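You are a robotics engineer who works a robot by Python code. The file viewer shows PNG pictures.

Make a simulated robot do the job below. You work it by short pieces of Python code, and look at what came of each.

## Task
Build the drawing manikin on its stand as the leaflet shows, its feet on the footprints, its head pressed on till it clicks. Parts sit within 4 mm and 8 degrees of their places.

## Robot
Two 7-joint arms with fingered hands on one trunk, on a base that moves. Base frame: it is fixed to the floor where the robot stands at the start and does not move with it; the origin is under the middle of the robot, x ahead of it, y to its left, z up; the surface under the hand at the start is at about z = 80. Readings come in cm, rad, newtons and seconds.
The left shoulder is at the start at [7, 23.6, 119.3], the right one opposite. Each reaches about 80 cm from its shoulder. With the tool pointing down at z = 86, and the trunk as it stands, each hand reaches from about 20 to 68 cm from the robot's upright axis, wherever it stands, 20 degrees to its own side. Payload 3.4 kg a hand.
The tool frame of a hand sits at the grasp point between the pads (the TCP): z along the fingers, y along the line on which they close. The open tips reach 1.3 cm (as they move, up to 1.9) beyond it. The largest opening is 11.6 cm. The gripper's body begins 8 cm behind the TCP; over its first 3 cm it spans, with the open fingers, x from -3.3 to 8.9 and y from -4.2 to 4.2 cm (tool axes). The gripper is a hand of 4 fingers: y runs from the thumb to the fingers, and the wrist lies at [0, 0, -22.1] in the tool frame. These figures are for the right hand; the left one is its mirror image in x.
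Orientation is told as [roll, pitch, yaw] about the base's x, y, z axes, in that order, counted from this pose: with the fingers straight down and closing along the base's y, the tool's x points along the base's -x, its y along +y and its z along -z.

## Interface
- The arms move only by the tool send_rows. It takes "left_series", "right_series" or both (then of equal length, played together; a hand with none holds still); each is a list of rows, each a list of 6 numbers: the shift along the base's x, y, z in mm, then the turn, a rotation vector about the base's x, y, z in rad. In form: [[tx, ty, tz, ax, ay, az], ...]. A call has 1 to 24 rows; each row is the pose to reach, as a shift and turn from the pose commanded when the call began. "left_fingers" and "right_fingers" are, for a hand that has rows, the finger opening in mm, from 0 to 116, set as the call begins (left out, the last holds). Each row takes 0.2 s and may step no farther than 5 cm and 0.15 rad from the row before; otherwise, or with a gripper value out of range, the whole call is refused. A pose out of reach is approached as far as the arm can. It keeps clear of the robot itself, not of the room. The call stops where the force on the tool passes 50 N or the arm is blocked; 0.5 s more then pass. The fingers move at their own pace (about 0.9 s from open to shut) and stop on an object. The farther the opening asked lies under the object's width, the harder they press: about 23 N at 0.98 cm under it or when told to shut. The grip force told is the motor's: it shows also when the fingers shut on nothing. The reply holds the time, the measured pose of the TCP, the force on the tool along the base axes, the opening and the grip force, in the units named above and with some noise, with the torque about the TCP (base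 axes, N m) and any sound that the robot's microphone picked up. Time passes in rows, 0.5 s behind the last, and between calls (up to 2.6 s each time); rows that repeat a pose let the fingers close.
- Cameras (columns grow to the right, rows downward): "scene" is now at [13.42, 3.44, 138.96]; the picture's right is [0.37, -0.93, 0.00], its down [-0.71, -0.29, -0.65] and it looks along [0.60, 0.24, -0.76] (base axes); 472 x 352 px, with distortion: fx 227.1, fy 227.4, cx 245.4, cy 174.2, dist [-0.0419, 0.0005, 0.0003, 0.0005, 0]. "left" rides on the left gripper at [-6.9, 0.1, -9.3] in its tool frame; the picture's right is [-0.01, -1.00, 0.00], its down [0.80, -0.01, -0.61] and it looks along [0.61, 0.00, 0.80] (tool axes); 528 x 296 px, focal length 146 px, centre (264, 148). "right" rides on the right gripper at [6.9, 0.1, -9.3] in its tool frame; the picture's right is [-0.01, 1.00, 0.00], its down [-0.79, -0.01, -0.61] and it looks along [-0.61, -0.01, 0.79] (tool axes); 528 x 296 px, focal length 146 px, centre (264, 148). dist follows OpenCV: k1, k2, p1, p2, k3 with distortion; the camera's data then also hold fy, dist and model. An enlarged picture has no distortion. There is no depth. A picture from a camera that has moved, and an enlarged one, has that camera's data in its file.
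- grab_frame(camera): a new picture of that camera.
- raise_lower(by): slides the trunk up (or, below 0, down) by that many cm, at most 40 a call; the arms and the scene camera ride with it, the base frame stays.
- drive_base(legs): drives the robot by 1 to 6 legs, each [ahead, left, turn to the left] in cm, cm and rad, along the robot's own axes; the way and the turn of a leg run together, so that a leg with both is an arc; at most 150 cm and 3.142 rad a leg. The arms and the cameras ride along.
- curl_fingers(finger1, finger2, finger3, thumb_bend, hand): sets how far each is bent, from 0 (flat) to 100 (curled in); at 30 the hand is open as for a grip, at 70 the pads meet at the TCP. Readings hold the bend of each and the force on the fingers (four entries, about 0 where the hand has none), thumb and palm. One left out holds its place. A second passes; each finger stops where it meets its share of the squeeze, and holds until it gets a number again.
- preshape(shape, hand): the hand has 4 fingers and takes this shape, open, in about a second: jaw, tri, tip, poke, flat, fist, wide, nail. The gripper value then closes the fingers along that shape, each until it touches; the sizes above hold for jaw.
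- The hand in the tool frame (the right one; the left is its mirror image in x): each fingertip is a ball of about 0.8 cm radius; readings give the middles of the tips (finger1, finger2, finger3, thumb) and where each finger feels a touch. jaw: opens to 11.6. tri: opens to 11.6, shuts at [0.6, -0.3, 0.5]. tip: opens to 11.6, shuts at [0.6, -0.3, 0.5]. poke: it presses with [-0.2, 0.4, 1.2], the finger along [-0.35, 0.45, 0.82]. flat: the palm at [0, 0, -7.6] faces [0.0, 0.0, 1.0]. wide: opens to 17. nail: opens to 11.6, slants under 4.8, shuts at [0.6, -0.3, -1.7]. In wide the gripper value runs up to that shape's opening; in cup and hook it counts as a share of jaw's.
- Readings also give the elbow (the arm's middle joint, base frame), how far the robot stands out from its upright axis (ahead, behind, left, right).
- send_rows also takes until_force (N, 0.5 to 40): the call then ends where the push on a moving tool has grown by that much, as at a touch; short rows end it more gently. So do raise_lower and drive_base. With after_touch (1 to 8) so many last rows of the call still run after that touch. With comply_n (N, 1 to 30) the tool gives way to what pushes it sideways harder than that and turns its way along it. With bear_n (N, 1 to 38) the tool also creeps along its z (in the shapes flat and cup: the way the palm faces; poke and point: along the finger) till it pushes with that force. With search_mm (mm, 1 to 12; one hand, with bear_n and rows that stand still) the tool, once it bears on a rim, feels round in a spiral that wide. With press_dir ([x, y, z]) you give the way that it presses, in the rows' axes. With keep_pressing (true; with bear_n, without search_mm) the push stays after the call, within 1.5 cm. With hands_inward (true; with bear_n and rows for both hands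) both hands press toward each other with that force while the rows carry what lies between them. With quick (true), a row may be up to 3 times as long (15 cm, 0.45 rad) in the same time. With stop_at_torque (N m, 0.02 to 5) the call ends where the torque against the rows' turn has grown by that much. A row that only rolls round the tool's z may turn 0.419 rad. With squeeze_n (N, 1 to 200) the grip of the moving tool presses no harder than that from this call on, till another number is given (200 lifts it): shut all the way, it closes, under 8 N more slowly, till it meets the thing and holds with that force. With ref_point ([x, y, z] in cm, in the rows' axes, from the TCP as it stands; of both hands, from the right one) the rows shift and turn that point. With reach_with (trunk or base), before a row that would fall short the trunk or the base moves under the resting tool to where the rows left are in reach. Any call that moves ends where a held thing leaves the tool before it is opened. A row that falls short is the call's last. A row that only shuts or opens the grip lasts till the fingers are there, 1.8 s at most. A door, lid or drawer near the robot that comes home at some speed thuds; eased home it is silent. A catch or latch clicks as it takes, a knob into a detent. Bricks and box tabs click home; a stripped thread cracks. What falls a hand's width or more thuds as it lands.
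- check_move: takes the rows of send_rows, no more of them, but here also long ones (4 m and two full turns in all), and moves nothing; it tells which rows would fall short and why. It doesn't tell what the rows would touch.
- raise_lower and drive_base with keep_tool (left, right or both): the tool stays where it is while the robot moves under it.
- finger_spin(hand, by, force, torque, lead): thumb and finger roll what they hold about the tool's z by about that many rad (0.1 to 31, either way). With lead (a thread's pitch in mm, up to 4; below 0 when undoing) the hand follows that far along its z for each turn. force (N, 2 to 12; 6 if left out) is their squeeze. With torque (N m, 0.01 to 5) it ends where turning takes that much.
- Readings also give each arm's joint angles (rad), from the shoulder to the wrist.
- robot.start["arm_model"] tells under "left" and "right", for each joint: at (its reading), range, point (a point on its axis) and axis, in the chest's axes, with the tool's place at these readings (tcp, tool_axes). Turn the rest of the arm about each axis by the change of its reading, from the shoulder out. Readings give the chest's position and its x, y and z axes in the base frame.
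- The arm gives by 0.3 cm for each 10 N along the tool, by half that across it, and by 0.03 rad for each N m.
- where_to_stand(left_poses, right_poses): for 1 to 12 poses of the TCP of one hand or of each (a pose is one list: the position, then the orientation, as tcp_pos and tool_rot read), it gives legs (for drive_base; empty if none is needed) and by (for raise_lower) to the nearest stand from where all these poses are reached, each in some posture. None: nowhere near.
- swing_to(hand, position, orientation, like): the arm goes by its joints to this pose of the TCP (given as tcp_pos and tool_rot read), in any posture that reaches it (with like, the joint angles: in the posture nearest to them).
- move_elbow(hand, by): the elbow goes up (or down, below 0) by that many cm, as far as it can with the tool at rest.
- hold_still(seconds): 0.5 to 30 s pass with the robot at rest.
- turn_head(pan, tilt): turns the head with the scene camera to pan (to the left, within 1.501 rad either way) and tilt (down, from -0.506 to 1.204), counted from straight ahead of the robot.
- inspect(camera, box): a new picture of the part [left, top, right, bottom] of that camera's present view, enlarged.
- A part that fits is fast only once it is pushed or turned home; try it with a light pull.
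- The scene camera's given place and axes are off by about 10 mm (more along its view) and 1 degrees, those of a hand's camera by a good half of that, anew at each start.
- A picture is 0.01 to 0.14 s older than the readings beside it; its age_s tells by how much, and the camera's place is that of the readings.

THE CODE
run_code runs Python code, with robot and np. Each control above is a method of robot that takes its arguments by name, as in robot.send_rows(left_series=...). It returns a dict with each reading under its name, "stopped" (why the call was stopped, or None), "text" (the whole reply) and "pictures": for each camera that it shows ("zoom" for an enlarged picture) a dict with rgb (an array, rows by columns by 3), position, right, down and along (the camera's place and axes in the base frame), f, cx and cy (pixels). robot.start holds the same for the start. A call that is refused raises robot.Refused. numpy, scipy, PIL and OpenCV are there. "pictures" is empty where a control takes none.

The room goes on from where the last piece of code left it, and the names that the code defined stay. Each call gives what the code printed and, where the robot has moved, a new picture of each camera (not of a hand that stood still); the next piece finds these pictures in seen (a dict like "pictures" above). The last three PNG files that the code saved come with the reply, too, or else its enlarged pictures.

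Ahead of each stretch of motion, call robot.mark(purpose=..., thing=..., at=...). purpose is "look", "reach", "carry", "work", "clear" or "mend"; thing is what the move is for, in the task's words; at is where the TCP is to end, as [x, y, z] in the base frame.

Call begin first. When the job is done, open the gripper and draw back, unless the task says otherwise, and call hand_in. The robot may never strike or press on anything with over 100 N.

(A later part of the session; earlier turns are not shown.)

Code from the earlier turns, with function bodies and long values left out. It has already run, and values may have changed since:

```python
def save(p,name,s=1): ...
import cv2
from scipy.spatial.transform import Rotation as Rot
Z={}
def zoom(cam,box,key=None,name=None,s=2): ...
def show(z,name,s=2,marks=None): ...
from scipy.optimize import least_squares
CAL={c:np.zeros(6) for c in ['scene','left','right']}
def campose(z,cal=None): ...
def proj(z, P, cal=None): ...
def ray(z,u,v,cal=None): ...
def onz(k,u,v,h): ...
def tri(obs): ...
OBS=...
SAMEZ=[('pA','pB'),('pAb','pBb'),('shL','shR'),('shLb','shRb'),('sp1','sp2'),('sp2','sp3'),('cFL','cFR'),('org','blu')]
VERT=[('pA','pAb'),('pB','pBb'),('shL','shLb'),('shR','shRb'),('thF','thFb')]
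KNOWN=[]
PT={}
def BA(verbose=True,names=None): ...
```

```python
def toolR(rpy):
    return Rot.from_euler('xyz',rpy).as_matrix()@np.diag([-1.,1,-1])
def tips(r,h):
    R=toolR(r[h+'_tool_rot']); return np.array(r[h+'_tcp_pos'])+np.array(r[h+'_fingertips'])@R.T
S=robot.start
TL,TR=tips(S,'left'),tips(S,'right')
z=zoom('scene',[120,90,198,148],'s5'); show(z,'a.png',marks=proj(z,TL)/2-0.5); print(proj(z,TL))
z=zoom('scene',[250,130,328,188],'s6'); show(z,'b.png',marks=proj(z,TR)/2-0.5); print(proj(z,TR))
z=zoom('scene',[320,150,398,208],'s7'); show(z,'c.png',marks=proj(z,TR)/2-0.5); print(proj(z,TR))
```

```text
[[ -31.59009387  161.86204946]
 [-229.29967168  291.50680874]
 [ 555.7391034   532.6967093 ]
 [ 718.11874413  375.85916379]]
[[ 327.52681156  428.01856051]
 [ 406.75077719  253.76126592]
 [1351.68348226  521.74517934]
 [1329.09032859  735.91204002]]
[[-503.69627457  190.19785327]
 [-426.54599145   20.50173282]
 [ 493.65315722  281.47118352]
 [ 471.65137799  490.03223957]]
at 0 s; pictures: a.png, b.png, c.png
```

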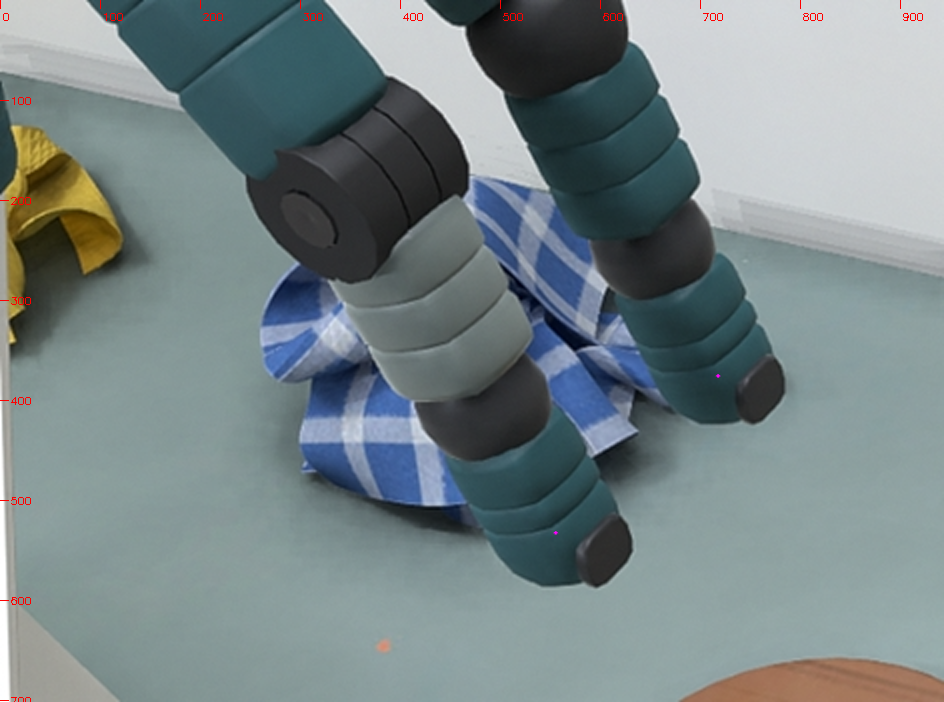

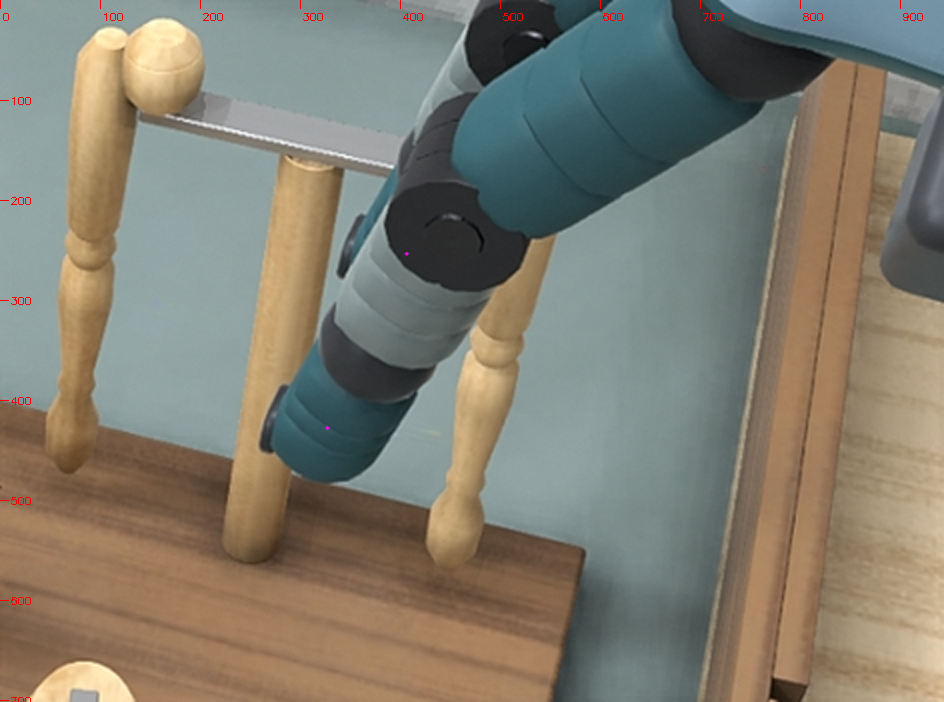

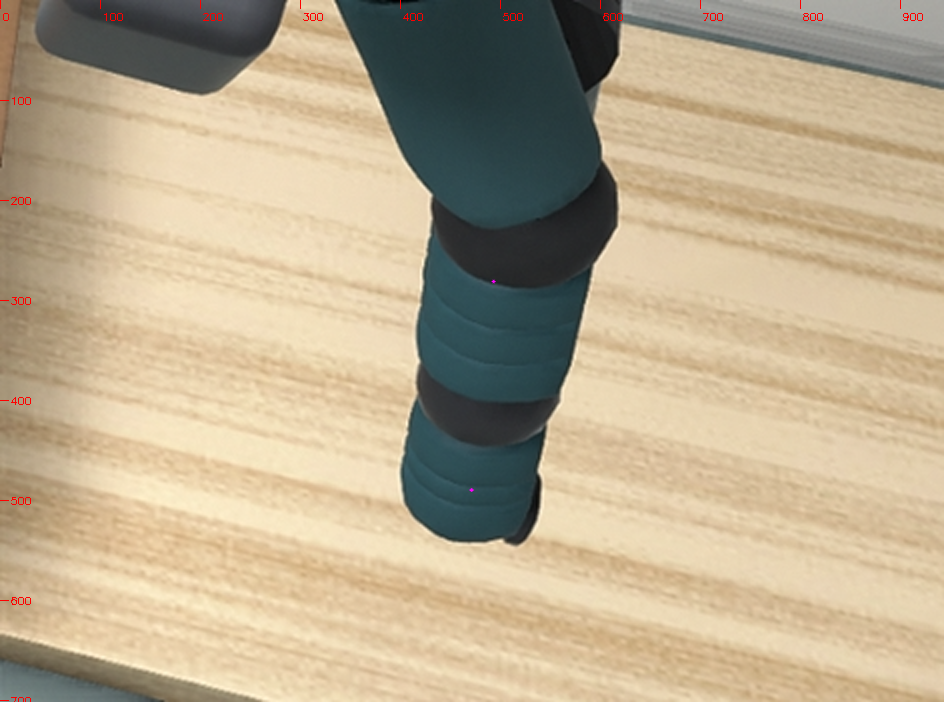

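```python
KNOWN+= [('s5',556,532,TL[2],6),('s5',716,372,TL[3],6),('s6',329,428,TR[0],6),('s7',466,485,TR[3],6)]
OBS['cBR']=[('s6',585,549),('r4',143,513)]; SAMEZ.append(('cBR','cFR'))
BA(False)
for c in CAL: print(c,CAL[c][:3].round(2),np.degrees(CAL[c][3:]).round(2))
for n in PT: print(n,PT[n].round(2))
zt=PT['org'][2]; zr=PT['cFL'][2]
print('edge',onz('l1',400,577,zt),onz('l1',1056,530,zt))
print('thigh back',onz('s4',221,269,PT['thF'][2]))
print('chest L peg',onz('s4',298,449,PT['chR'][2]))
cl=onz('s4',298,449,PT['chR'][2]); cc=(cl+PT['chR'])/2; print('chest c',cc,np.linalg.norm(cl-PT['chR']))
def height_on_axis(k,u,v,xy):
    p,d=ray(Z[k],u,v); t=((np.array(xy[:2])-p[:2])@d[:2])/(d[:2]@d[:2]); return p+t*d
print('neck peg top',height_on_axis('s4',440,397,cc),'neck top',height_on_axis('s4',441,433,cc))
def profile(k,xy,pts):
    for (u,v) in pts:
        q=height_on_axis(k,u,v,xy); print('  z %.2f r %.2f'%(q[2],np.linalg.norm(q[:2]-xy[:2])))
print('shin');profile('s2',PT['shL'],[(210,212),(285,200),(207,240),(301,250),(220,300),(302,300),(247,355),(302,345)])
print('thigh');profile('s2',PT['thF'],[(489,330),(585,322),(485,365),(595,360),(492,420),(592,420),(508,490),(588,488)])
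print('pelvis top');
zp=height_on_axis('s3',347,153,PT['pel']); print(zp)
for u,v in [(610,404),(600,574),(546,490),(671,485)]: print(onz('r3',u,v,zp[2]).round(2))
print('pel peg corners',[onz('r3',u,v,PT['pel'][2]).round(2) for u,v in [(608,505),(637,502),(639,527),(610,532)]])
print('foot L', [onz('r2',u,v,zr+0.5).round(2) for u,v in [(664,157),(731,155)]])
print('foot R', [onz('r3',u,v,zr+0.5).round(2) for u,v in [(251,153),(313,150)]])
print('prints',[onz('s1',u,v,PT['pAb'][2]).round(2) for u,v in [(318,399),(413,273),(432,430),(524,301)]])
print('post base',onz('s6',250,545,zr), onz('r4',455,412,zr))
```

```text
scene [ 0.69 -0.25 -0.63] [ 0.12  0.36 -0.86]
left [ 0.05 -0.02 -0.49] [0.07 0.25 0.18]
right [ 0.14 -0.39  0.15] [0.19 0.01 0.2 ]
pA [59.46 45.98 81.92]
pB [59.73 42.26 81.92]
pAb [59.47 45.98 80.63]
pBb [59.74 42.26 80.63]
shL [48.2  29.94 89.41]
shLb [48.2  29.94 88.09]
thF [48.22 22.17 89.22]
thFb [48.22 22.17 87.89]
shR [49.82  6.8  89.41]
shRb [49.83  6.8  88.09]
sp1 [48.86 14.54 81.07]
sp2 [56.41 10.21 81.07]
sp3 [56.66  6.52 81.07]
pel [52.8  14.32 85.26]
chR [57.31 18.89 87.5 ]
cFL [42.93 33.19 79.55]
cFR [45.15  2.44 79.55]
org [47.79  2.11 78.15]
blu [42.07 22.93 78.15]
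cBR [67.73  4.1  79.55]
edge [30.49150223 18.8552697  78.14521244] [ 32.85260591 -12.02731417  78.14521244]
thigh back [60.44309492 30.79611532 89.2201976 ]
chest L peg [56.70970434 26.81060134 87.5012756 ]
chest c [57.01134486 22.85134841 87.5012756 ] 7.941453456873215
neck peg top [57.01689503 22.83933955 90.74318038] neck top [57.01895124 22.83488611 89.44663411]
shin
  z 88.17 r 0.87
  z 88.06 r 0.95
  z 87.16 r 1.08
  z 86.07 r 1.11
  z 84.76 r 1.10
  z 84.08 r 0.91
  z 82.29 r 0.73
  z 82.23 r 0.69
thigh
  z 87.31 r 1.14
  z 87.30 r 1.15
  z 85.95 r 1.32
  z 85.76 r 1.34
  z 83.64 r 1.30
  z 83.24 r 1.18
  z 80.47 r 1.08
  z 80.21 r 0.97
pelvis top
[52.80218459 14.29665078 83.92359879]
[50.66 13.97 83.92]
[55.05 14.56 83.92]
[52.79 12.88 83.92]
[52.7  15.78 83.92]
pel peg corners [array([52.51, 13.92, 85.26]), array([52.45, 14.57, 85.26]), array([53.08, 14.74, 85.26]), array([53.2 , 14.1 , 85.26])]
foot L [array([44.43, 29.14, 80.05]), array([44.4 , 30.61, 80.05])]
foot R [array([46.15,  5.93, 80.05]), array([46.1 ,  7.35, 80.05])]
prints [array([55.28, 45.69, 80.63]), array([60.94, 46.01, 80.63]), array([55.53, 41.94, 80.63]), array([61.22, 42.25, 80.63])]
post base [64.05011503 13.06668075 79.55365164] [64.04428455 13.139868   79.55365164]
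at 0 s; pictures: none, as the robot has not moved
```

```python
zoom('scene',[130,230,330,352],'s8','a.png')
zoom('left',[240,60,400,150],'l2','b.png')
zoom('right',[190,0,340,70],'r5','c.png')
poses=[[59.5,46,86,0,0,0],[59.7,42.3,86,0,0,0],[49.8,6.8,86,0,0,0],[48.2,30,86,0,0,0],[64.5,8,96,0,0,0],[64.5,8,100,0,0,0],[63.5,23,83,0,0,0],[59.6,44,117,0,0,0],[59.6,49,113,0,0,0]]
print(robot.where_to_stand(left_poses=poses)['text'])
print(robot.where_to_stand(right_poses=poses)['text'])
for u,v in [(56,20),(365,327),(352,118)]: pass
```

```text
legs: [[0.0, 22.5, 0.0], [0.0, 0.0, -1.047]]
by: 0.0
legs: [[0.0, 30.0, 0.0], [0.0, 0.0, 1.047]]
by: 0.0
at 0 s; pictures: scene, a.png, b.png, c.png
```

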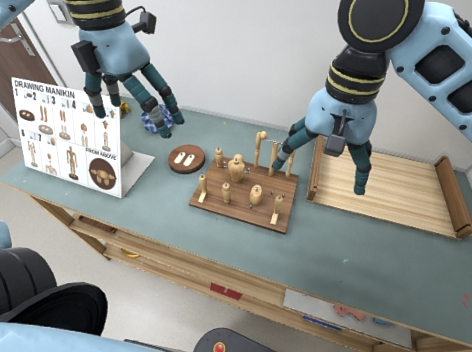

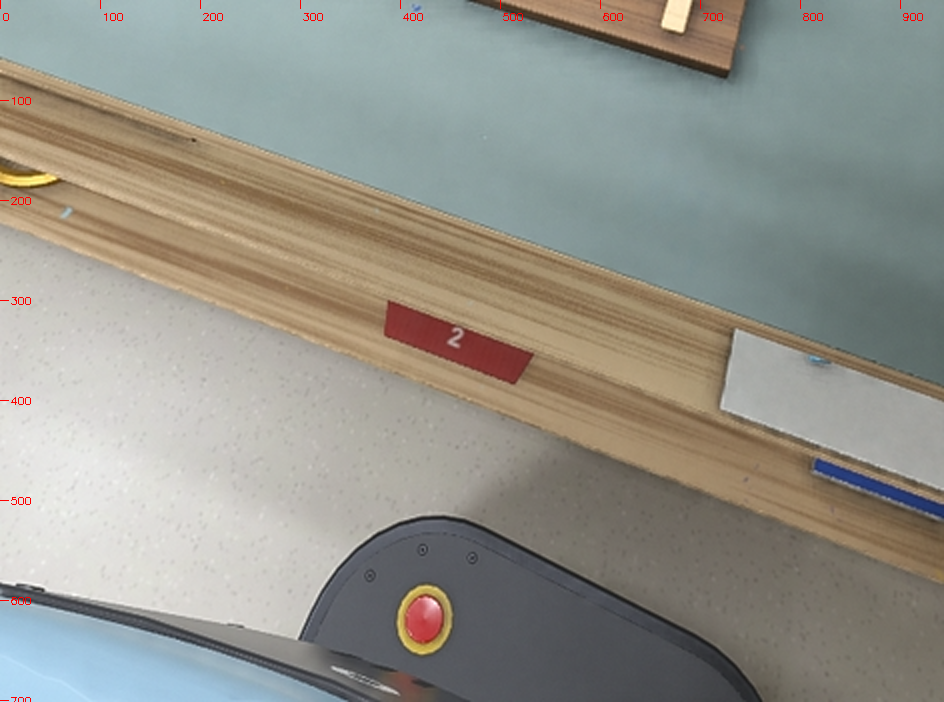

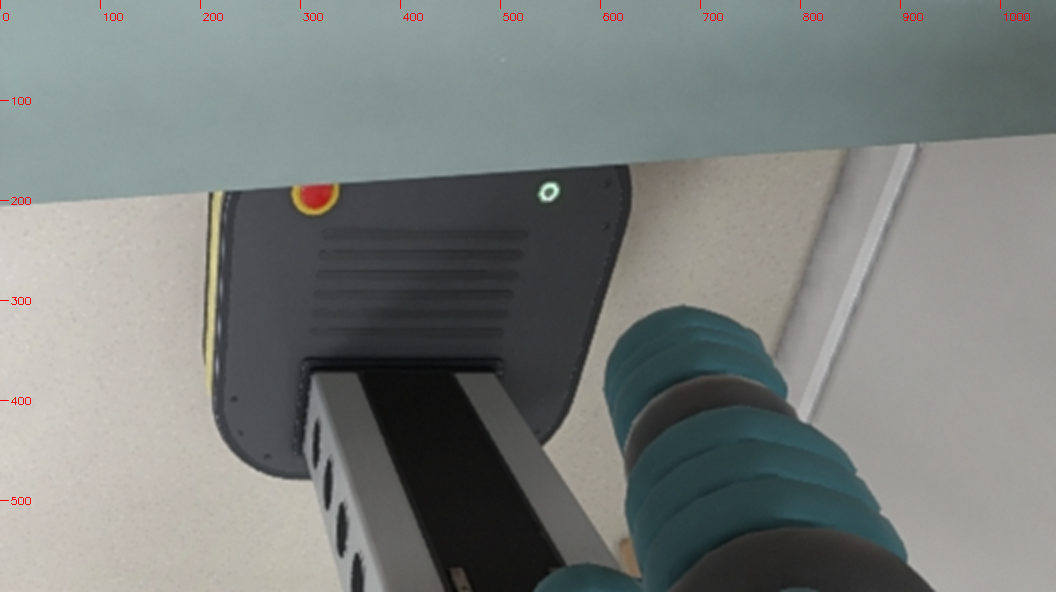

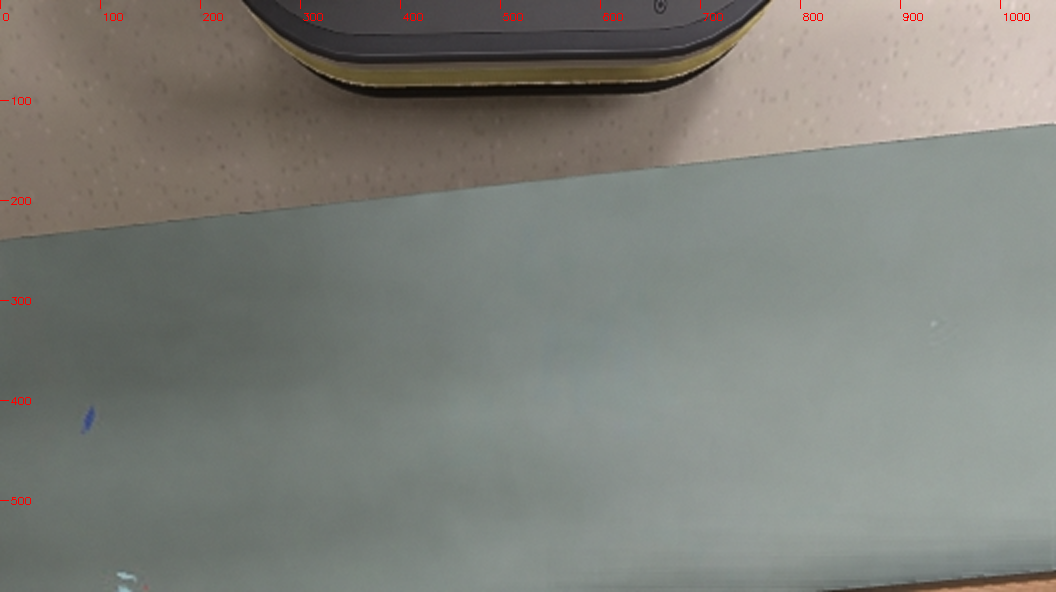

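```python
e=tri([('s8',424,618),('l2',315,195)]); print('estop',e)
h=e[2]-2
print('base outline s8',[onz('s8',u,v,h).round(1) for u,v in [(305,630),(360,545),(440,517),(500,535),(690,630),(760,700)]])
print('base l2',[onz('l2',u,v,h).round(1) for u,v in [(222,200),(222,400),(290,478),(630,200),(575,400)]])
print('base r5 (floor level)',[onz('r5',u,v,5).round(1) for u,v in [(380,95),(640,92),(250,10),(765,5)]])
# shelf lower front edge
for hh in (10,15,20,25): print(hh,onz('s8',400,385,hh).round(1))
z=zoom('scene',[0,70,160,205],'s9','a.png')
AM=S['arm_model']
def fk(h,q):
    m=AM[h]; T=np.eye(4); pts=[]
    for i in range(7):
        a=np.array(m['axis'][i]);a=a/np.linalg.norm(a);p=np.array(m['point'][i]);R=Rot.from_rotvec(a*(q[i]-m['at'][i])).as_matrix()
        pts.append((T@np.r_[p,1])[:3])
        M=np.eye(4);M[:3,:3]=R;M[:3,3]=p-R@p;T=T@M
    return (T@np.r_[m['tcp'],1])[:3],T[:3,:3]@np.array(m['tool_axes']).T,np.array(pts)
p,R,pts=fk('left',AM['left']['at']); print(p,R,pts, np.linalg.norm(pts[3]-pts[1]),np.linalg.norm(pts[5]-pts[3]))
```

```text
estop [13.77626405 13.16485303 20.17534857]
base outline s8 [array([ 9. , 22.8, 18.2]), array([16.5, 21.3, 18.2]), array([21.4, 15.2, 18.2]), array([22.3,  9.3, 18.2]), array([22.5, -9.8, 18.2]), array([ 20.2, -17. ,  18.2])]
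base l2 [array([12.5, 23.2, 18.2]), array([-11.7,  22. ,  18.2]), array([-23.1,  12.4,  18.2]), array([ 12.8, -21.8,  18.2]), array([-11.5, -22.4,  18.2])]
base r5 (floor level) [array([ 22.5, -10.8,   5. ]), array([22.5, 10.9,  5. ]), array([ 17.3, -20.8,   5. ]), array([17.5, 20.7,  5. ])]
10 [31.2 25.5 10. ]
15 [30.5 24.7 15. ]
20 [29.8 23.8 20. ]
25 [29.1 22.9 25. ]
[35.49 30.63 -1.76] [[-1.      0.      0.0041]
 [ 0.      1.      0.0016]
 [-0.0041  0.0016 -1.    ]] [[ 6.7  16.77  0.05]
 [ 6.7  23.46  0.06]
 [ 8.64 31.31  1.45]
 [15.42 48.79  6.28]
 [22.87 44.41 11.55]
 [35.4  30.59 20.38]
 [35.42 30.6  14.88]] 27.501558137676486 30.48360871025607
at 0 s; pictures: a.png
```

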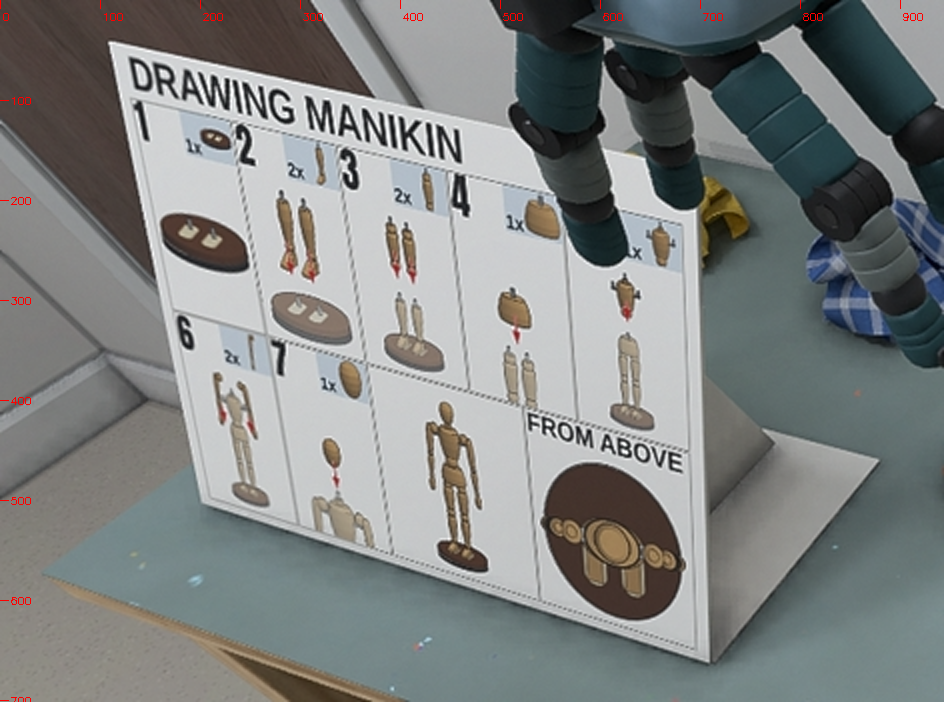

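```python
robot.mark(purpose='reach',thing='shin',at=[48.2,29.9,86.5])
r=robot.preshape(shape='tri',hand='left'); print(r['text'])
zoom('scene',[60,20,200,150],'t1','a.png')
```

```text
t: 0.9
left_tcp_pos: [36.0, 30.86, 117.41]
left_tool_rot: [-0.001, 0.001, 0.0]
left_ft_force: [0.3, 0.1, 0.0]
left_torque: [0.01, 0.03, -0.01]
left_finger_gap: 11.57
left_gripper_force: 0.1
left_shape: tri
left_bend: [30.0, 30.0, 30.0, 30.0]
left_finger forces: [0.1, 0.0, 0.1, 0.0, 0.1, 0.0]
left_fingertips: [[-1.86, 6.57, 0.5], [1.9, 6.63, 0.44], [1.86, -6.63, 0.51], [-1.88, -6.66, 0.54]]
left_joint angles: [2.187, 1.274, -1.573, 2.009, -1.129, 2.012, -0.737]
left_elbow: [15.74, 48.86, 125.56]
right_tcp_pos: [41.16, 0.61, 112.41]
right_tool_rot: [-0.003, 0.002, -0.001]
right_ft_force: [0.2, -0.4, 0.5]
right_torque: [0.02, -0.01, 0.0]
right_finger_gap: 11.59
right_gripper_force: 0.1
right_shape: jaw
right_bend: [30.0, 30.0, 30.0, 30.0]
right_finger forces: [0.1, 0.0, 0.1, 0.1, 0.1, 0.1]
right_fingertips: [[1.89, 6.62, 0.47], [-1.91, 6.59, 0.49], [-1.9, -6.61, 0.45], [1.9, -6.63, 0.53]]
right_joint angles: [1.609, 0.19, -1.136, 1.604, 1.625, -2.012, -0.136]
right_elbow: [34.22, -25.93, 121.64]
trunk travel left (down, up): [-70.0, 24.0]
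robot x, y, heading: [-0.18, 0.11, 0.006]
stands out: [45.6, 26.3, 55.6, 32.7]
chest position: [0.34, 0.09, 119.31]
chest axes: [[1.0, 0.0, -0.0025], [0.0, 1.0, -0.0013], [0.0025, 0.0013, 1.0]]
head pan, tilt: [0.384, 0.866]
at 1 s; pictures: scene, a.png
```

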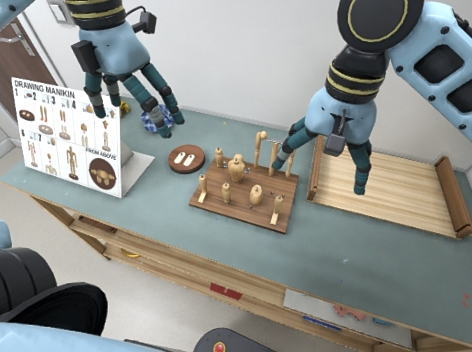

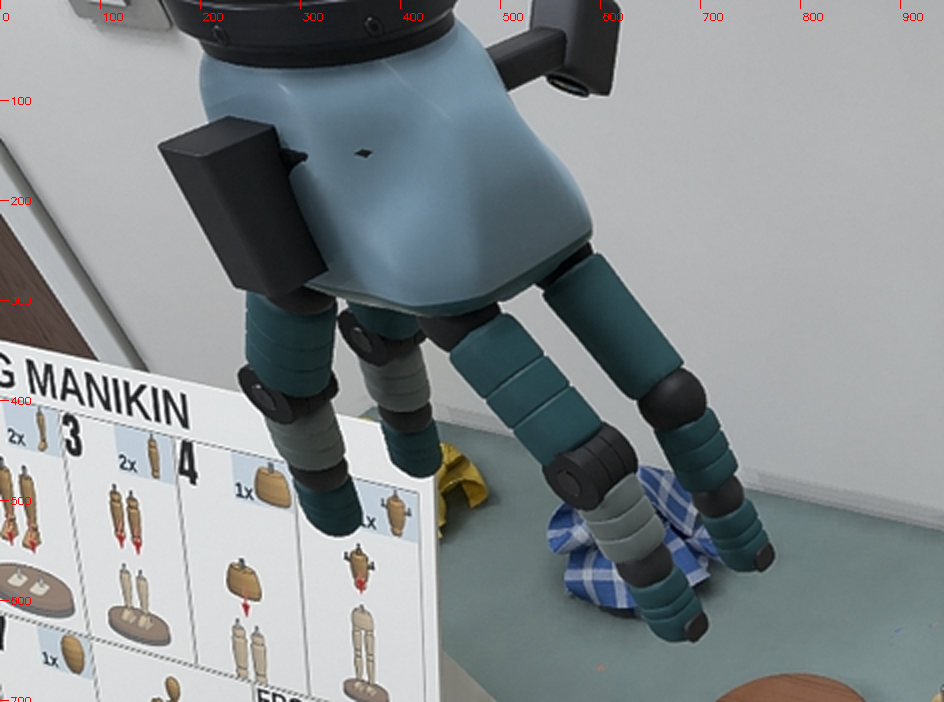

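```python
robot.mark(purpose='reach',thing='shin',at=[46.7,23.8,117.4])
r=robot.drive_base(legs=[[-3.2,13.8,-0.5]]); print(r['stopped'])
r=robot.turn_head(pan=0.9,tilt=0.8); print(r['text'])
```

```text
None
t: 4.6
left_tcp_pos: [46.71, 24.04, 117.33]
left_tool_rot: [-0.003, 0.002, -0.498]
left_ft_force: [-0.1, -0.5, 0.4]
left_torque: [0.0, -0.01, -0.01]
left_finger_gap: 11.57
left_gripper_force: 0.0
left_shape: tri
left_bend: [30.0, 30.0, 30.0, 30.0]
left_finger forces: [0.1, 0.1, 0.0, 0.0, 0.0, 0.0]
left_fingertips: [[-1.86, 6.57, 0.5], [1.9, 6.63, 0.44], [1.86, -6.63, 0.51], [-1.88, -6.66, 0.54]]
left_joint angles: [2.185, 1.276, -1.573, 2.007, -1.131, 2.012, -0.738]
left_elbow: [37.36, 49.65, 125.23]
right_tcp_pos: [36.77, -4.91, 112.41]
right_tool_rot: [-0.003, 0.002, -0.499]
right_ft_force: [0.7, -0.3, -0.8]
right_torque: [0.03, 0.03, 0.0]
right_finger_gap: 11.59
right_gripper_force: 0.0
right_shape: jaw
right_bend: [30.0, 30.0, 30.0, 30.0]
right_finger forces: [0.0, 0.0, 0.0, 0.0, 0.0, 0.1]
right_fingertips: [[1.89, 6.62, 0.47], [-1.91, 6.59, 0.49], [-1.9, -6.61, 0.45], [1.9, -6.63, 0.53]]
right_joint angles: [1.609, 0.19, -1.136, 1.604, 1.625, -2.012, -0.136]
right_elbow: [17.79, -25.05, 121.35]
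trunk travel left (down, up): [-70.0, 24.0]
robot x, y, heading: [0.39, 14.27, -0.501]
stands out: [45.6, 26.3, 55.6, 32.7]
chest position: [0.54, 14.11, 119.34]
chest axes: [[0.8787, -0.4774, -0.0025], [0.4774, 0.8787, -0.0013], [0.0028, -0.0001, 1.0]]
head pan, tilt: [0.901, 0.798]
at 5 s; pictures: scene, right, left
```

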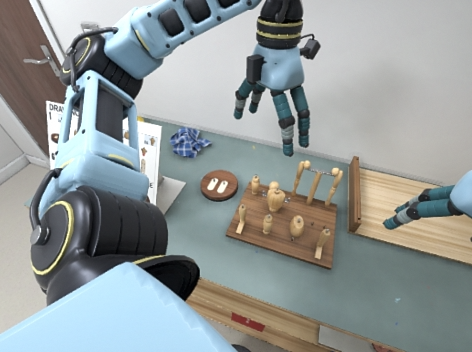

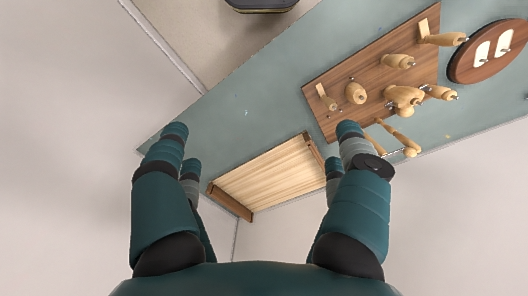

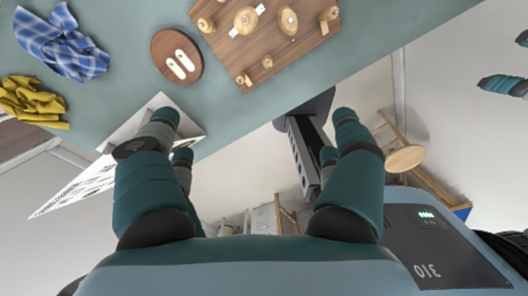

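```python
R1=r
def allP(): return np.array([PT[n] for n in PT])
def zm(cam,box,key,name,marks=True):
    z=zoom(cam,box,key); 
    if name: show(z,name,marks=(proj(z,allP())/2-0.5) if marks else None)
    H,W=np.shape(z['rgb'])[:2]
    print(key,{n:tuple(proj(z,PT[n]).round().astype(int).tolist()) for n in PT if 0<proj(z,PT[n])[0]<2*W and 0<proj(z,PT[n])[1]<2*H})
    return z
zm('scene',[195,160,273,218],'s10','a.png',False)
zm('scene',[220,195,298,253],'s11','b.png',False)
zm('scene',[270,210,348,268],'s12','c.png',False)
```

```text
s10 {'pA': (220, 221), 'pB': (338, 253), 'pAb': (224, 251), 'pBb': (341, 283), 'shL': (566, 533), 'shLb': (566, 567), 'thF': (886, 652), 'thFb': (881, 686)}
s11 {'shL': (263, 110), 'shLb': (263, 144), 'thF': (581, 228), 'thFb': (576, 262), 'sp1': (862, 512), 'pel': (944, 289), 'chR': (823, 31), 'cFL': (55, 464), 'blu': (425, 680)}
s12 {'shR': (681, 228), 'shRb': (665, 260), 'sp1': (257, 326), 'sp2': (500, 143), 'sp3': (647, 186), 'pel': (337, 107), 'cFR': (724, 695), 'org': (739, 621)}
at 5 s; pictures: a.png, b.png, c.png
```

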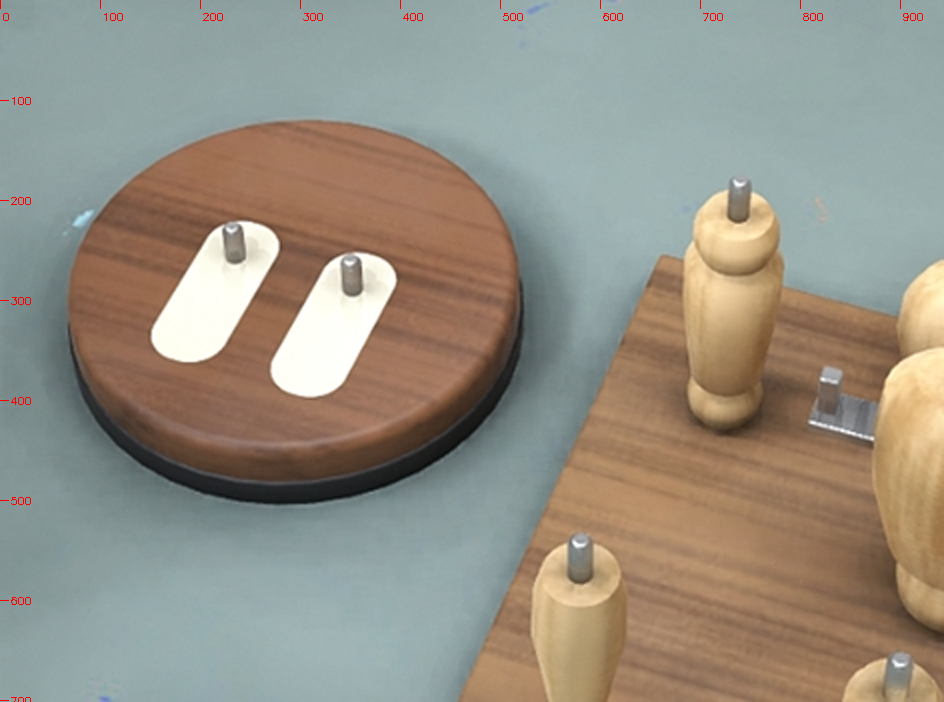

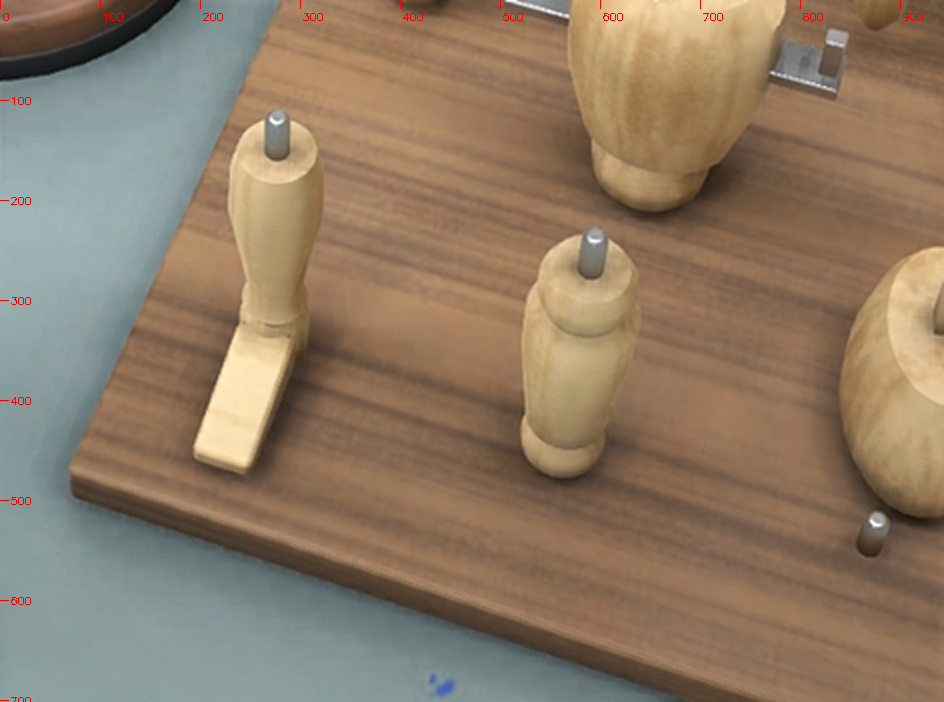

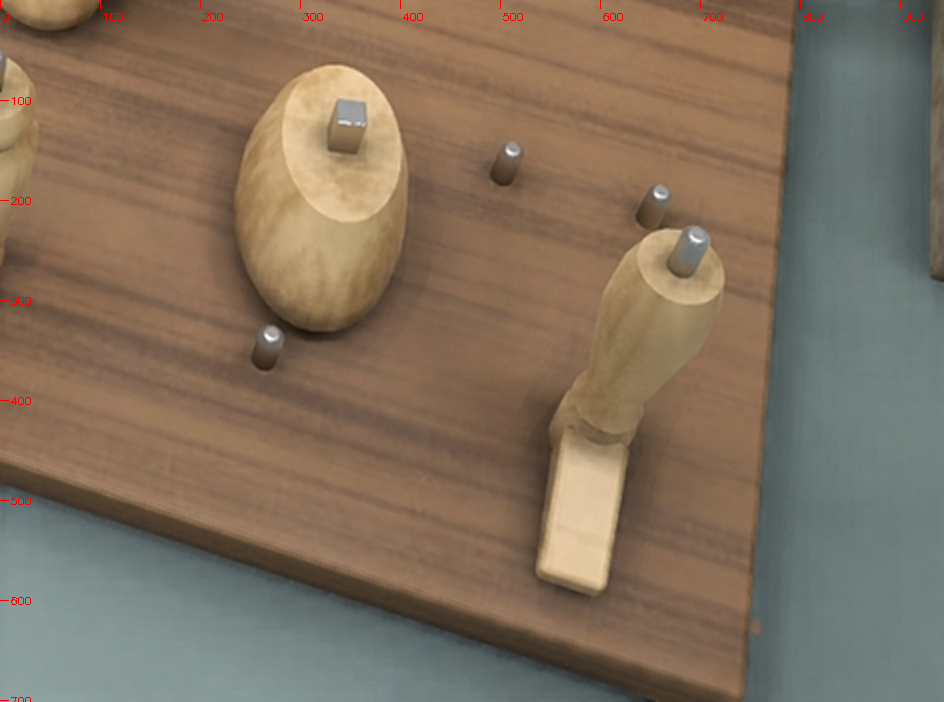

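```python
zm('left',[135,35,223,84],'l3','a.png',False)
zm('left',[195,0,283,49],'l4','b.png',False)
zm('left',[232,40,332,96],'l5','c.png',False)
```

```text
l3 {'pA': (412, 373), 'pB': (521, 269), 'pAb': (440, 364), 'pBb': (547, 263)}
l4 {'chR': (789, 89)}
l5 {'shL': (71, 444), 'shLb': (78, 430), 'thF': (373, 258), 'thFb': (372, 249), 'sp1': (633, 9), 'cFL': (121, 582), 'blu': (436, 426)}
at 5 s; pictures: a.png, b.png, c.png
```

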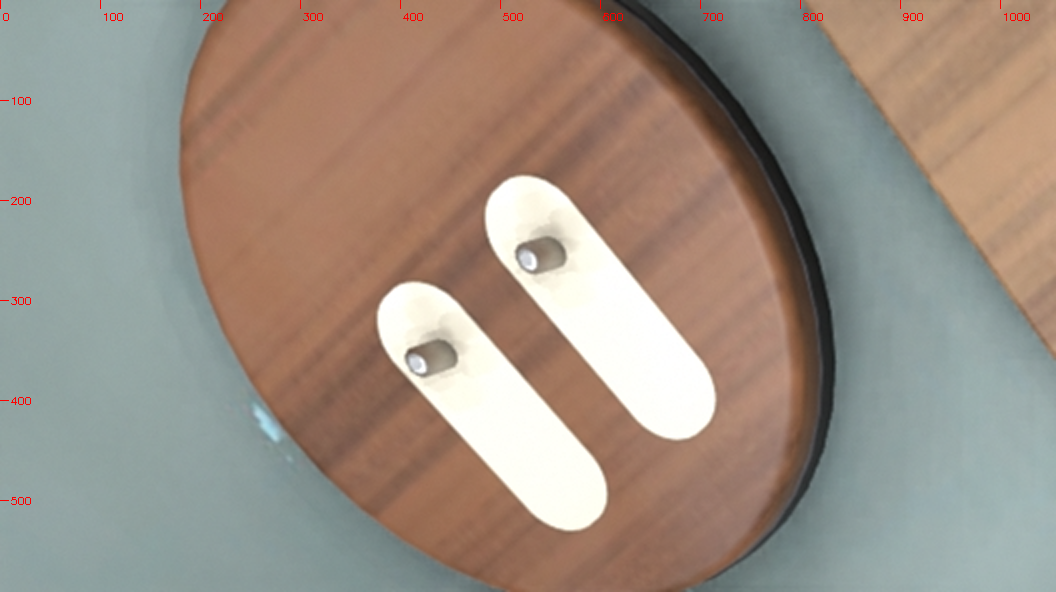

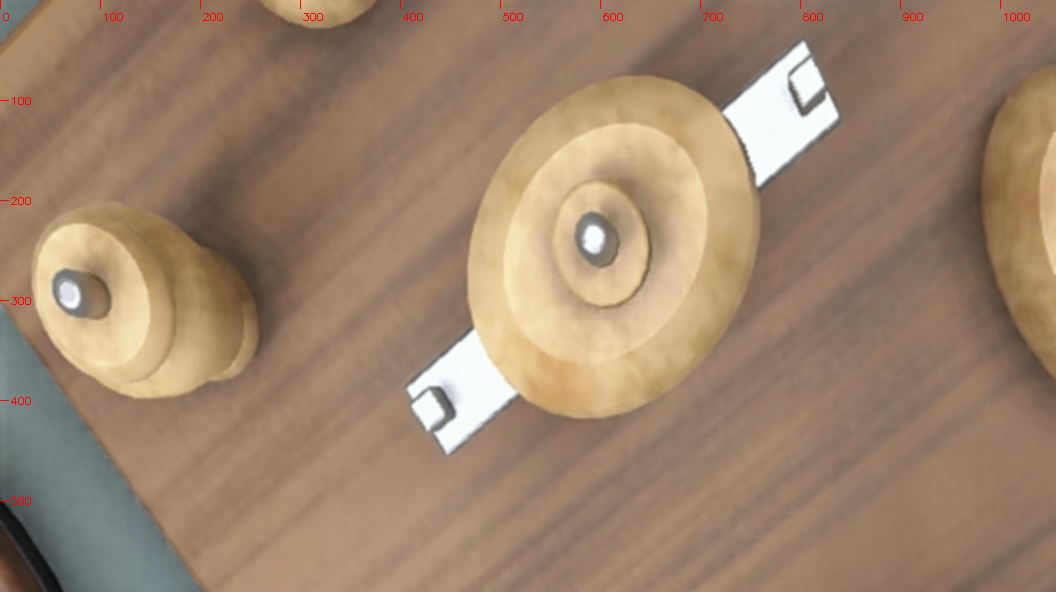

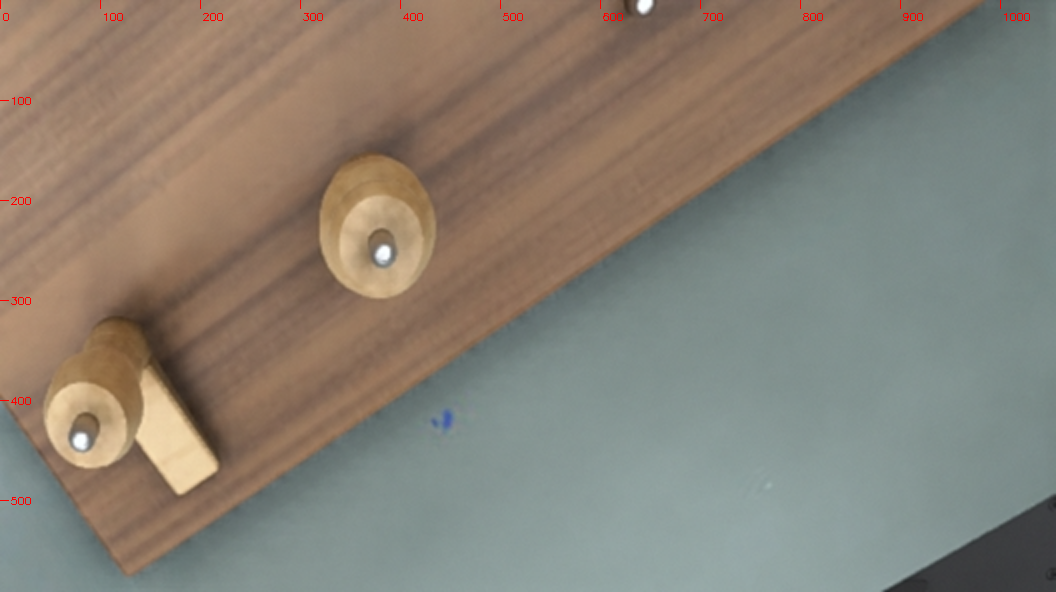

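```python
zm('scene',[275,152,353,210],'s13','a.png',False)
zm('right',[375,70,463,119],'r6','b.png',False)
zm('right',[440,18,528,67],'r7','c.png',False)
```

```text
s13 {'chR': (159, 548), 'cBR': (734, 627)}
r6 {'chR': (207, 456)}
r7 {'pA': (874, 379), 'pB': (602, 507), 'pAb': (782, 375), 'pBb': (521, 499), 'shL': (367, 244), 'shLb': (269, 244)}
at 5 s; pictures: a.png, b.png, c.png
```

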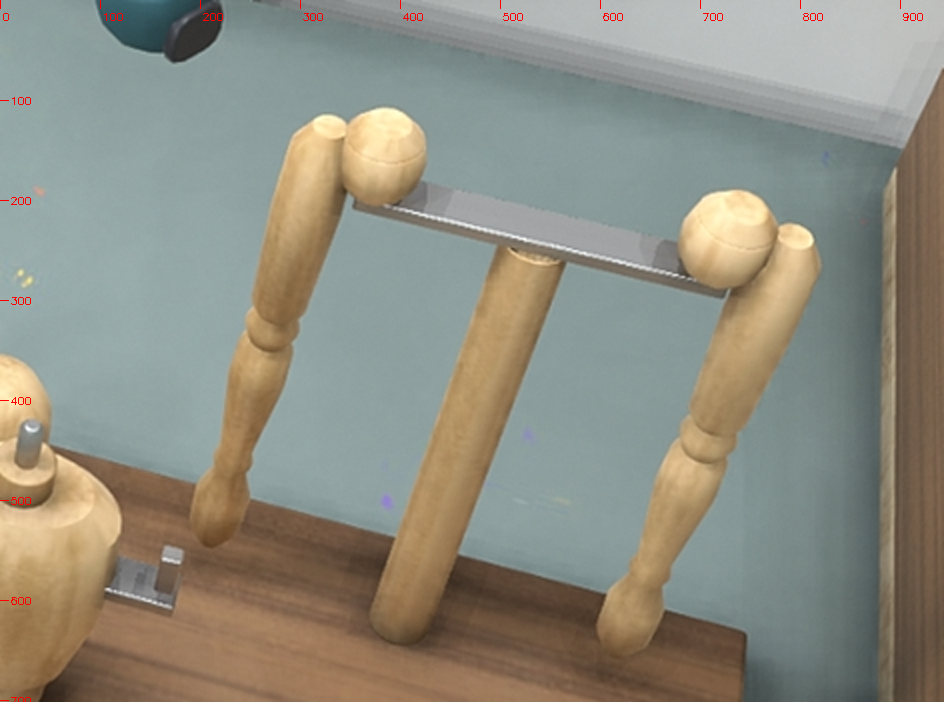

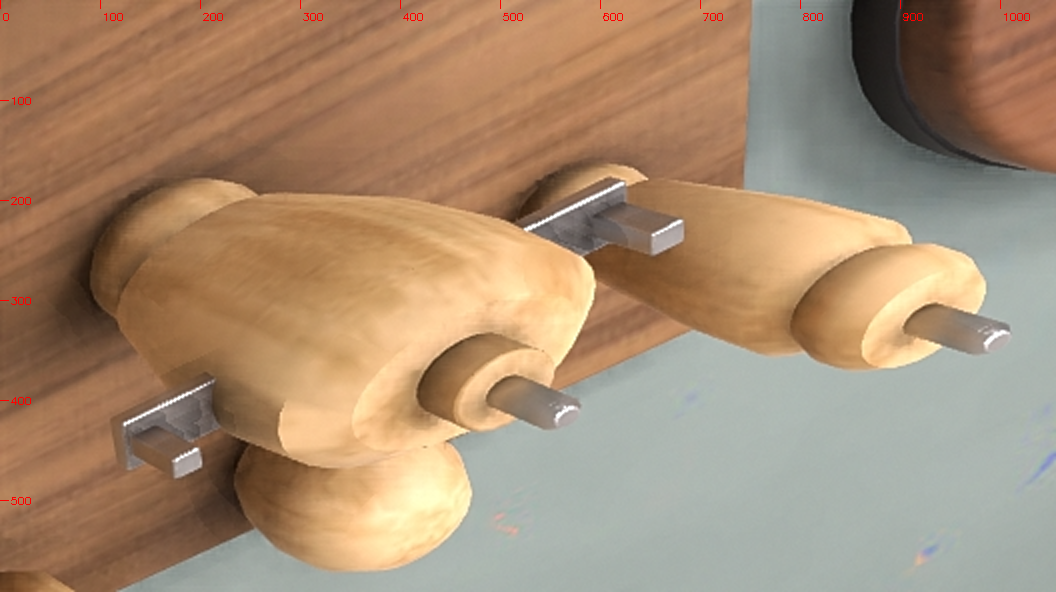

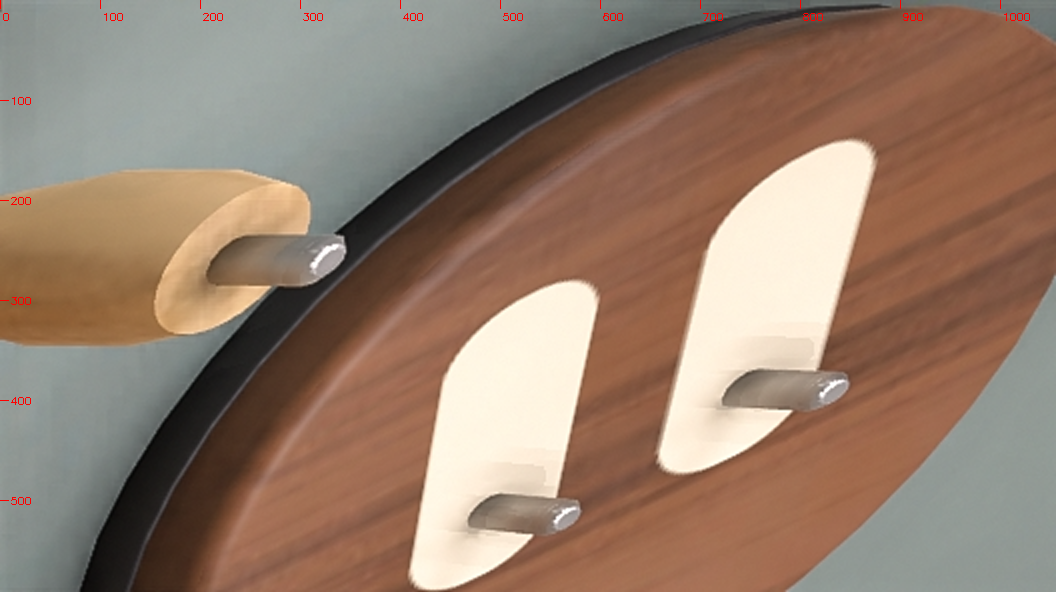

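```python
PH0=set(k for k in Z if k not in ['s10','s11','s12','s13','l3','l4','l5','r6','r7'])
def add(n,*o): OBS.setdefault(n,[]).extend(o)
add('pA',('s10',233,227),('l3',416,364),('r7',834,390)); add('pB',('s10',351,258),('l3',527,260),('r7',566,516))
add('pAb',('s10',236,257),('l3',443,355),('r7',743,389)); add('pBb',('s10',353,288),('l3',553,253),('r7',489,511))
add('shL',('s11',277,116),('l5',81,440),('r7',328,260)); add('shLb',('s11',277,151),('r7',232,258),('l5',87,425))
add('thF',('s11',596,234),('l5',384,254)); add('thFb',('s11',591,269),('l5',382,245))
add('shR',('s12',696,233)); add('shRb',('s12',681,266)); add('sp1',('s12',272,332)); add('sp2',('s12',513,148)); add('sp3',('s12',661,191))
add('pel',('s12',351,111)); add('cFL',('s11',69,470),('l5',129,576)); add('org',('s12',755,627)); add('blu',('l5',446,420)); add('cBR',('s13',747,633))
add('chR',('s11',838,36),('l4',806,79),('r6',187,462))
add('chL',('s4',298,449),('s10',831,374),('l4',428,410),('r6',667,234))
add('neck',('s4',440,397),('s13',30,425),('l4',593,239),('r6',567,415)); add('neckb',('s4',441,433),('r6',505,390),('l4',602,244))
add('thB',('s4',221,269),('s10',740,182),('l4',69,294),('r6',997,341)); add('thBb',('s10',738,215),('r6',923,320))
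SAMEZ+= [('chL','chR'),('thB','thF')]; VERT+=[('neck','neckb'),('thB','thBb')]
W0=np.zeros(3); GD={}
for k in Z: Z[k]['ph']=0 if k in PH0 else 1
def gkey(z): return (z['cam'],)+tuple(np.round(z['position'],2))+tuple(np.round(z['along'],4))
def campose(z,cal=None):
    cal=cal or dict(CAL,W0=W0,GD=GD)
    d=cal[z['cam']]
    if 'R0' not in z:
        R=np.array([z['right'],z['down'],z['along']],float).T
        U,_,Vt=np.linalg.svd(R); z['R0']=U@Vt; z['g']=gkey(z)
    R=z['R0']; g=cal['GD'].get(z['g'])
    if g is not None: d=d+g
    p,R=np.array(z['position'],float)+R@d[:3], R@cv2.Rodrigues(np.ascontiguousarray(d[3:]))[0]
    if z.get('ph',1)==0:
        w=cal['W0']; c,s=np.cos(w[2]),np.sin(w[2]); M=np.array([[c,-s,0],[s,c,0],[0,0,1]]); p=M@p+[w[0],w[1],0]; R=M@R
    return p,R
KNOWN=[]
from scipy.sparse import lil_matrix
def BA(verbose=True):
    global W0
    names=[n for n in OBS if len(OBS[n])>1]; cams=['scene','left','right']
    keys=sorted({o[0] for n in names for o in OBS[n]}|{k[0] for k in KNOWN})
    for k in keys: campose(Z[k])
    gs=sorted({Z[k]['g'] for k in keys}); ng=len(gs); o=21+6*ng
    x0=np.concatenate([CAL[c] for c in cams]+[W0]+[GD.get(g,np.zeros(6)) for g in gs]+[PT[n] if n in PT else tri(OBS[n]) for n in names])
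    byk={k:[(i,u,v) for i,n in enumerate(names) for kk,u,v in OBS[n] if kk==k] for k in keys}
    ix={n:i for i,n in enumerate(names)}
    def un(x):
        cal={c:x[6*i:6*i+6] for i,c in enumerate(cams)}; cal['W0']=x[18:21]; cal['GD']={g:x[21+6*i:27+6*i] for i,g in enumerate(gs)}
        return cal,x[o:].reshape(-1,3)
    def res(x):
        cal,P=un(x); r=[]
        for k in keys:
            if not byk[k]: continue
            a=np.array(byk[k]); Q=P[a[:,0].astype(int)]; z=Z[k]
            sg=np.hypot(1.2,2*z['f']*0.012/np.linalg.norm(Q-z['position'],axis=1))
            r.append(((np.atleast_2d(proj(z,Q,cal))-a[:,1:])/sg[:,None]).ravel())
        for k,u,v,Q,sg in KNOWN: r.append((proj(Z[k],Q,cal)-[u,v])/sg)
        r.append([(P[ix[a],2]-P[ix[b],2])/0.02 for a,b in SAMEZ if a in ix and b in ix])
        for a,b in VERT:
            if a in ix and b in ix: r.append((P[ix[a],:2]-P[ix[b],:2])/0.02)
        for c in cams:
            s=1 if c=='scene' else 0.6
            r+=[cal[c][:3]/(s*np.array([0.5,0.5,0.9])),cal[c][3:]/(s*0.011)]
        r.append(cal['W0']/[0.5,0.5,0.01])
        for g in gs: r.append(cal['GD'][g]/np.array([.03,.03,.03,.0012,.0012,.0012]))
        return np.concatenate(r)
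    s=least_squares(res,x0,loss='soft_l1',x_scale='jac'); cal,P=un(s.x); CAL.update({c:cal[c].copy() for c in cams}); W0=cal['W0'].copy(); GD.update(cal['GD']); PT.update({n:P[i].copy() for i,n in enumerate(names)})
    C=np.linalg.inv(s.jac.T@s.jac); sd=np.sqrt(np.diag(C))
    print('cost',round(s.cost,1),'n',len(s.fun)-len(x0),'W0',W0.round(3))
    for i,c in enumerate(cams): print(c,CAL[c][:3].round(2),np.degrees(CAL[c][3:]).round(2),'sd',sd[6*i:6*i+3].round(2),np.degrees(sd[6*i+3:6*i+6]).round(2))
    for i,n in enumerate(names):
        if verbose is True or (verbose and n in verbose): print(n,P[i].round(2),sd[o+3*i:o+3*i+3].round(2),[(k,)+tuple((proj(Z[k],P[i])-[u,v]).round(0).astype(int).tolist()) for k,u,v in OBS[n] if np.abs(proj(Z[k],P[i])-[u,v]).max()>2.5])
BA()
```

```text
cost 26.1 n 146 W0 [ 0.041 -0.138 -0.   ]
scene [ 0.53 -0.33 -0.58] [-0.02  0.38 -0.86] sd [0.18 0.32 0.32] [0.15 0.21 0.22]
left [ 0.06 -0.07 -0.35] [-0.49  0.58  0.29] sd [0.25 0.26 0.42] [0.22 0.23 0.22]
right [ 0.25 -0.42 -0.09] [0.45 0.04 0.17] sd [0.2  0.34 0.27] [0.15 0.18 0.23]
pA [58.83 45.36 82.47] [0.49 0.37 0.47] []
pB [59.1  41.68 82.47] [0.49 0.34 0.47] []
pAb [58.85 45.35 81.2 ] [0.49 0.37 0.48] []
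pBb [59.1  41.68 81.21] [0.49 0.34 0.48] []
shL [47.77 29.57 89.85] [0.36 0.24 0.41] []
shLb [47.77 29.57 88.54] [0.36 0.24 0.42] []
thF [47.8  21.9  89.66] [0.35 0.22 0.42] []
thFb [47.79 21.9  88.34] [0.35 0.22 0.42] []
shR [49.4   6.7  89.85] [0.35 0.25 0.41] []
shRb [49.4   6.7  88.54] [0.35 0.25 0.42] []
sp1 [48.38 14.33 81.66] [0.36 0.23 0.47] []
sp2 [55.83 10.06 81.66] [0.42 0.26 0.47] []
sp3 [56.08  6.41 81.66] [0.42 0.27 0.47] []
pel [52.33 14.13 85.74] [0.39 0.24 0.45] []
chR [56.74 18.64 87.99] [0.42 0.24 0.42] []
cFL [42.51 32.72 80.21] [0.34 0.26 0.49] []
cFR [44.71  2.37 80.21] [0.33 0.26 0.49] []
org [47.28  2.04 78.86] [0.36 0.27 0.5 ] []
blu [41.65 22.57 78.86] [0.32 0.22 0.5 ] []
cBR [66.93  4.01 80.21] [0.53 0.32 0.49] []
chL [56.15 26.46 87.99] [0.42 0.25 0.42] []
neck [56.4  22.53 91.29] [0.41 0.24 0.4 ] []
neckb [56.4  22.52 90.01] [0.41 0.24 0.41] []
thB [59.94 30.45 89.66] [0.46 0.28 0.42] []
thBb [59.94 30.45 88.38] [0.46 0.28 0.42] []
at 5 s; pictures: none, as the robot has not moved
```

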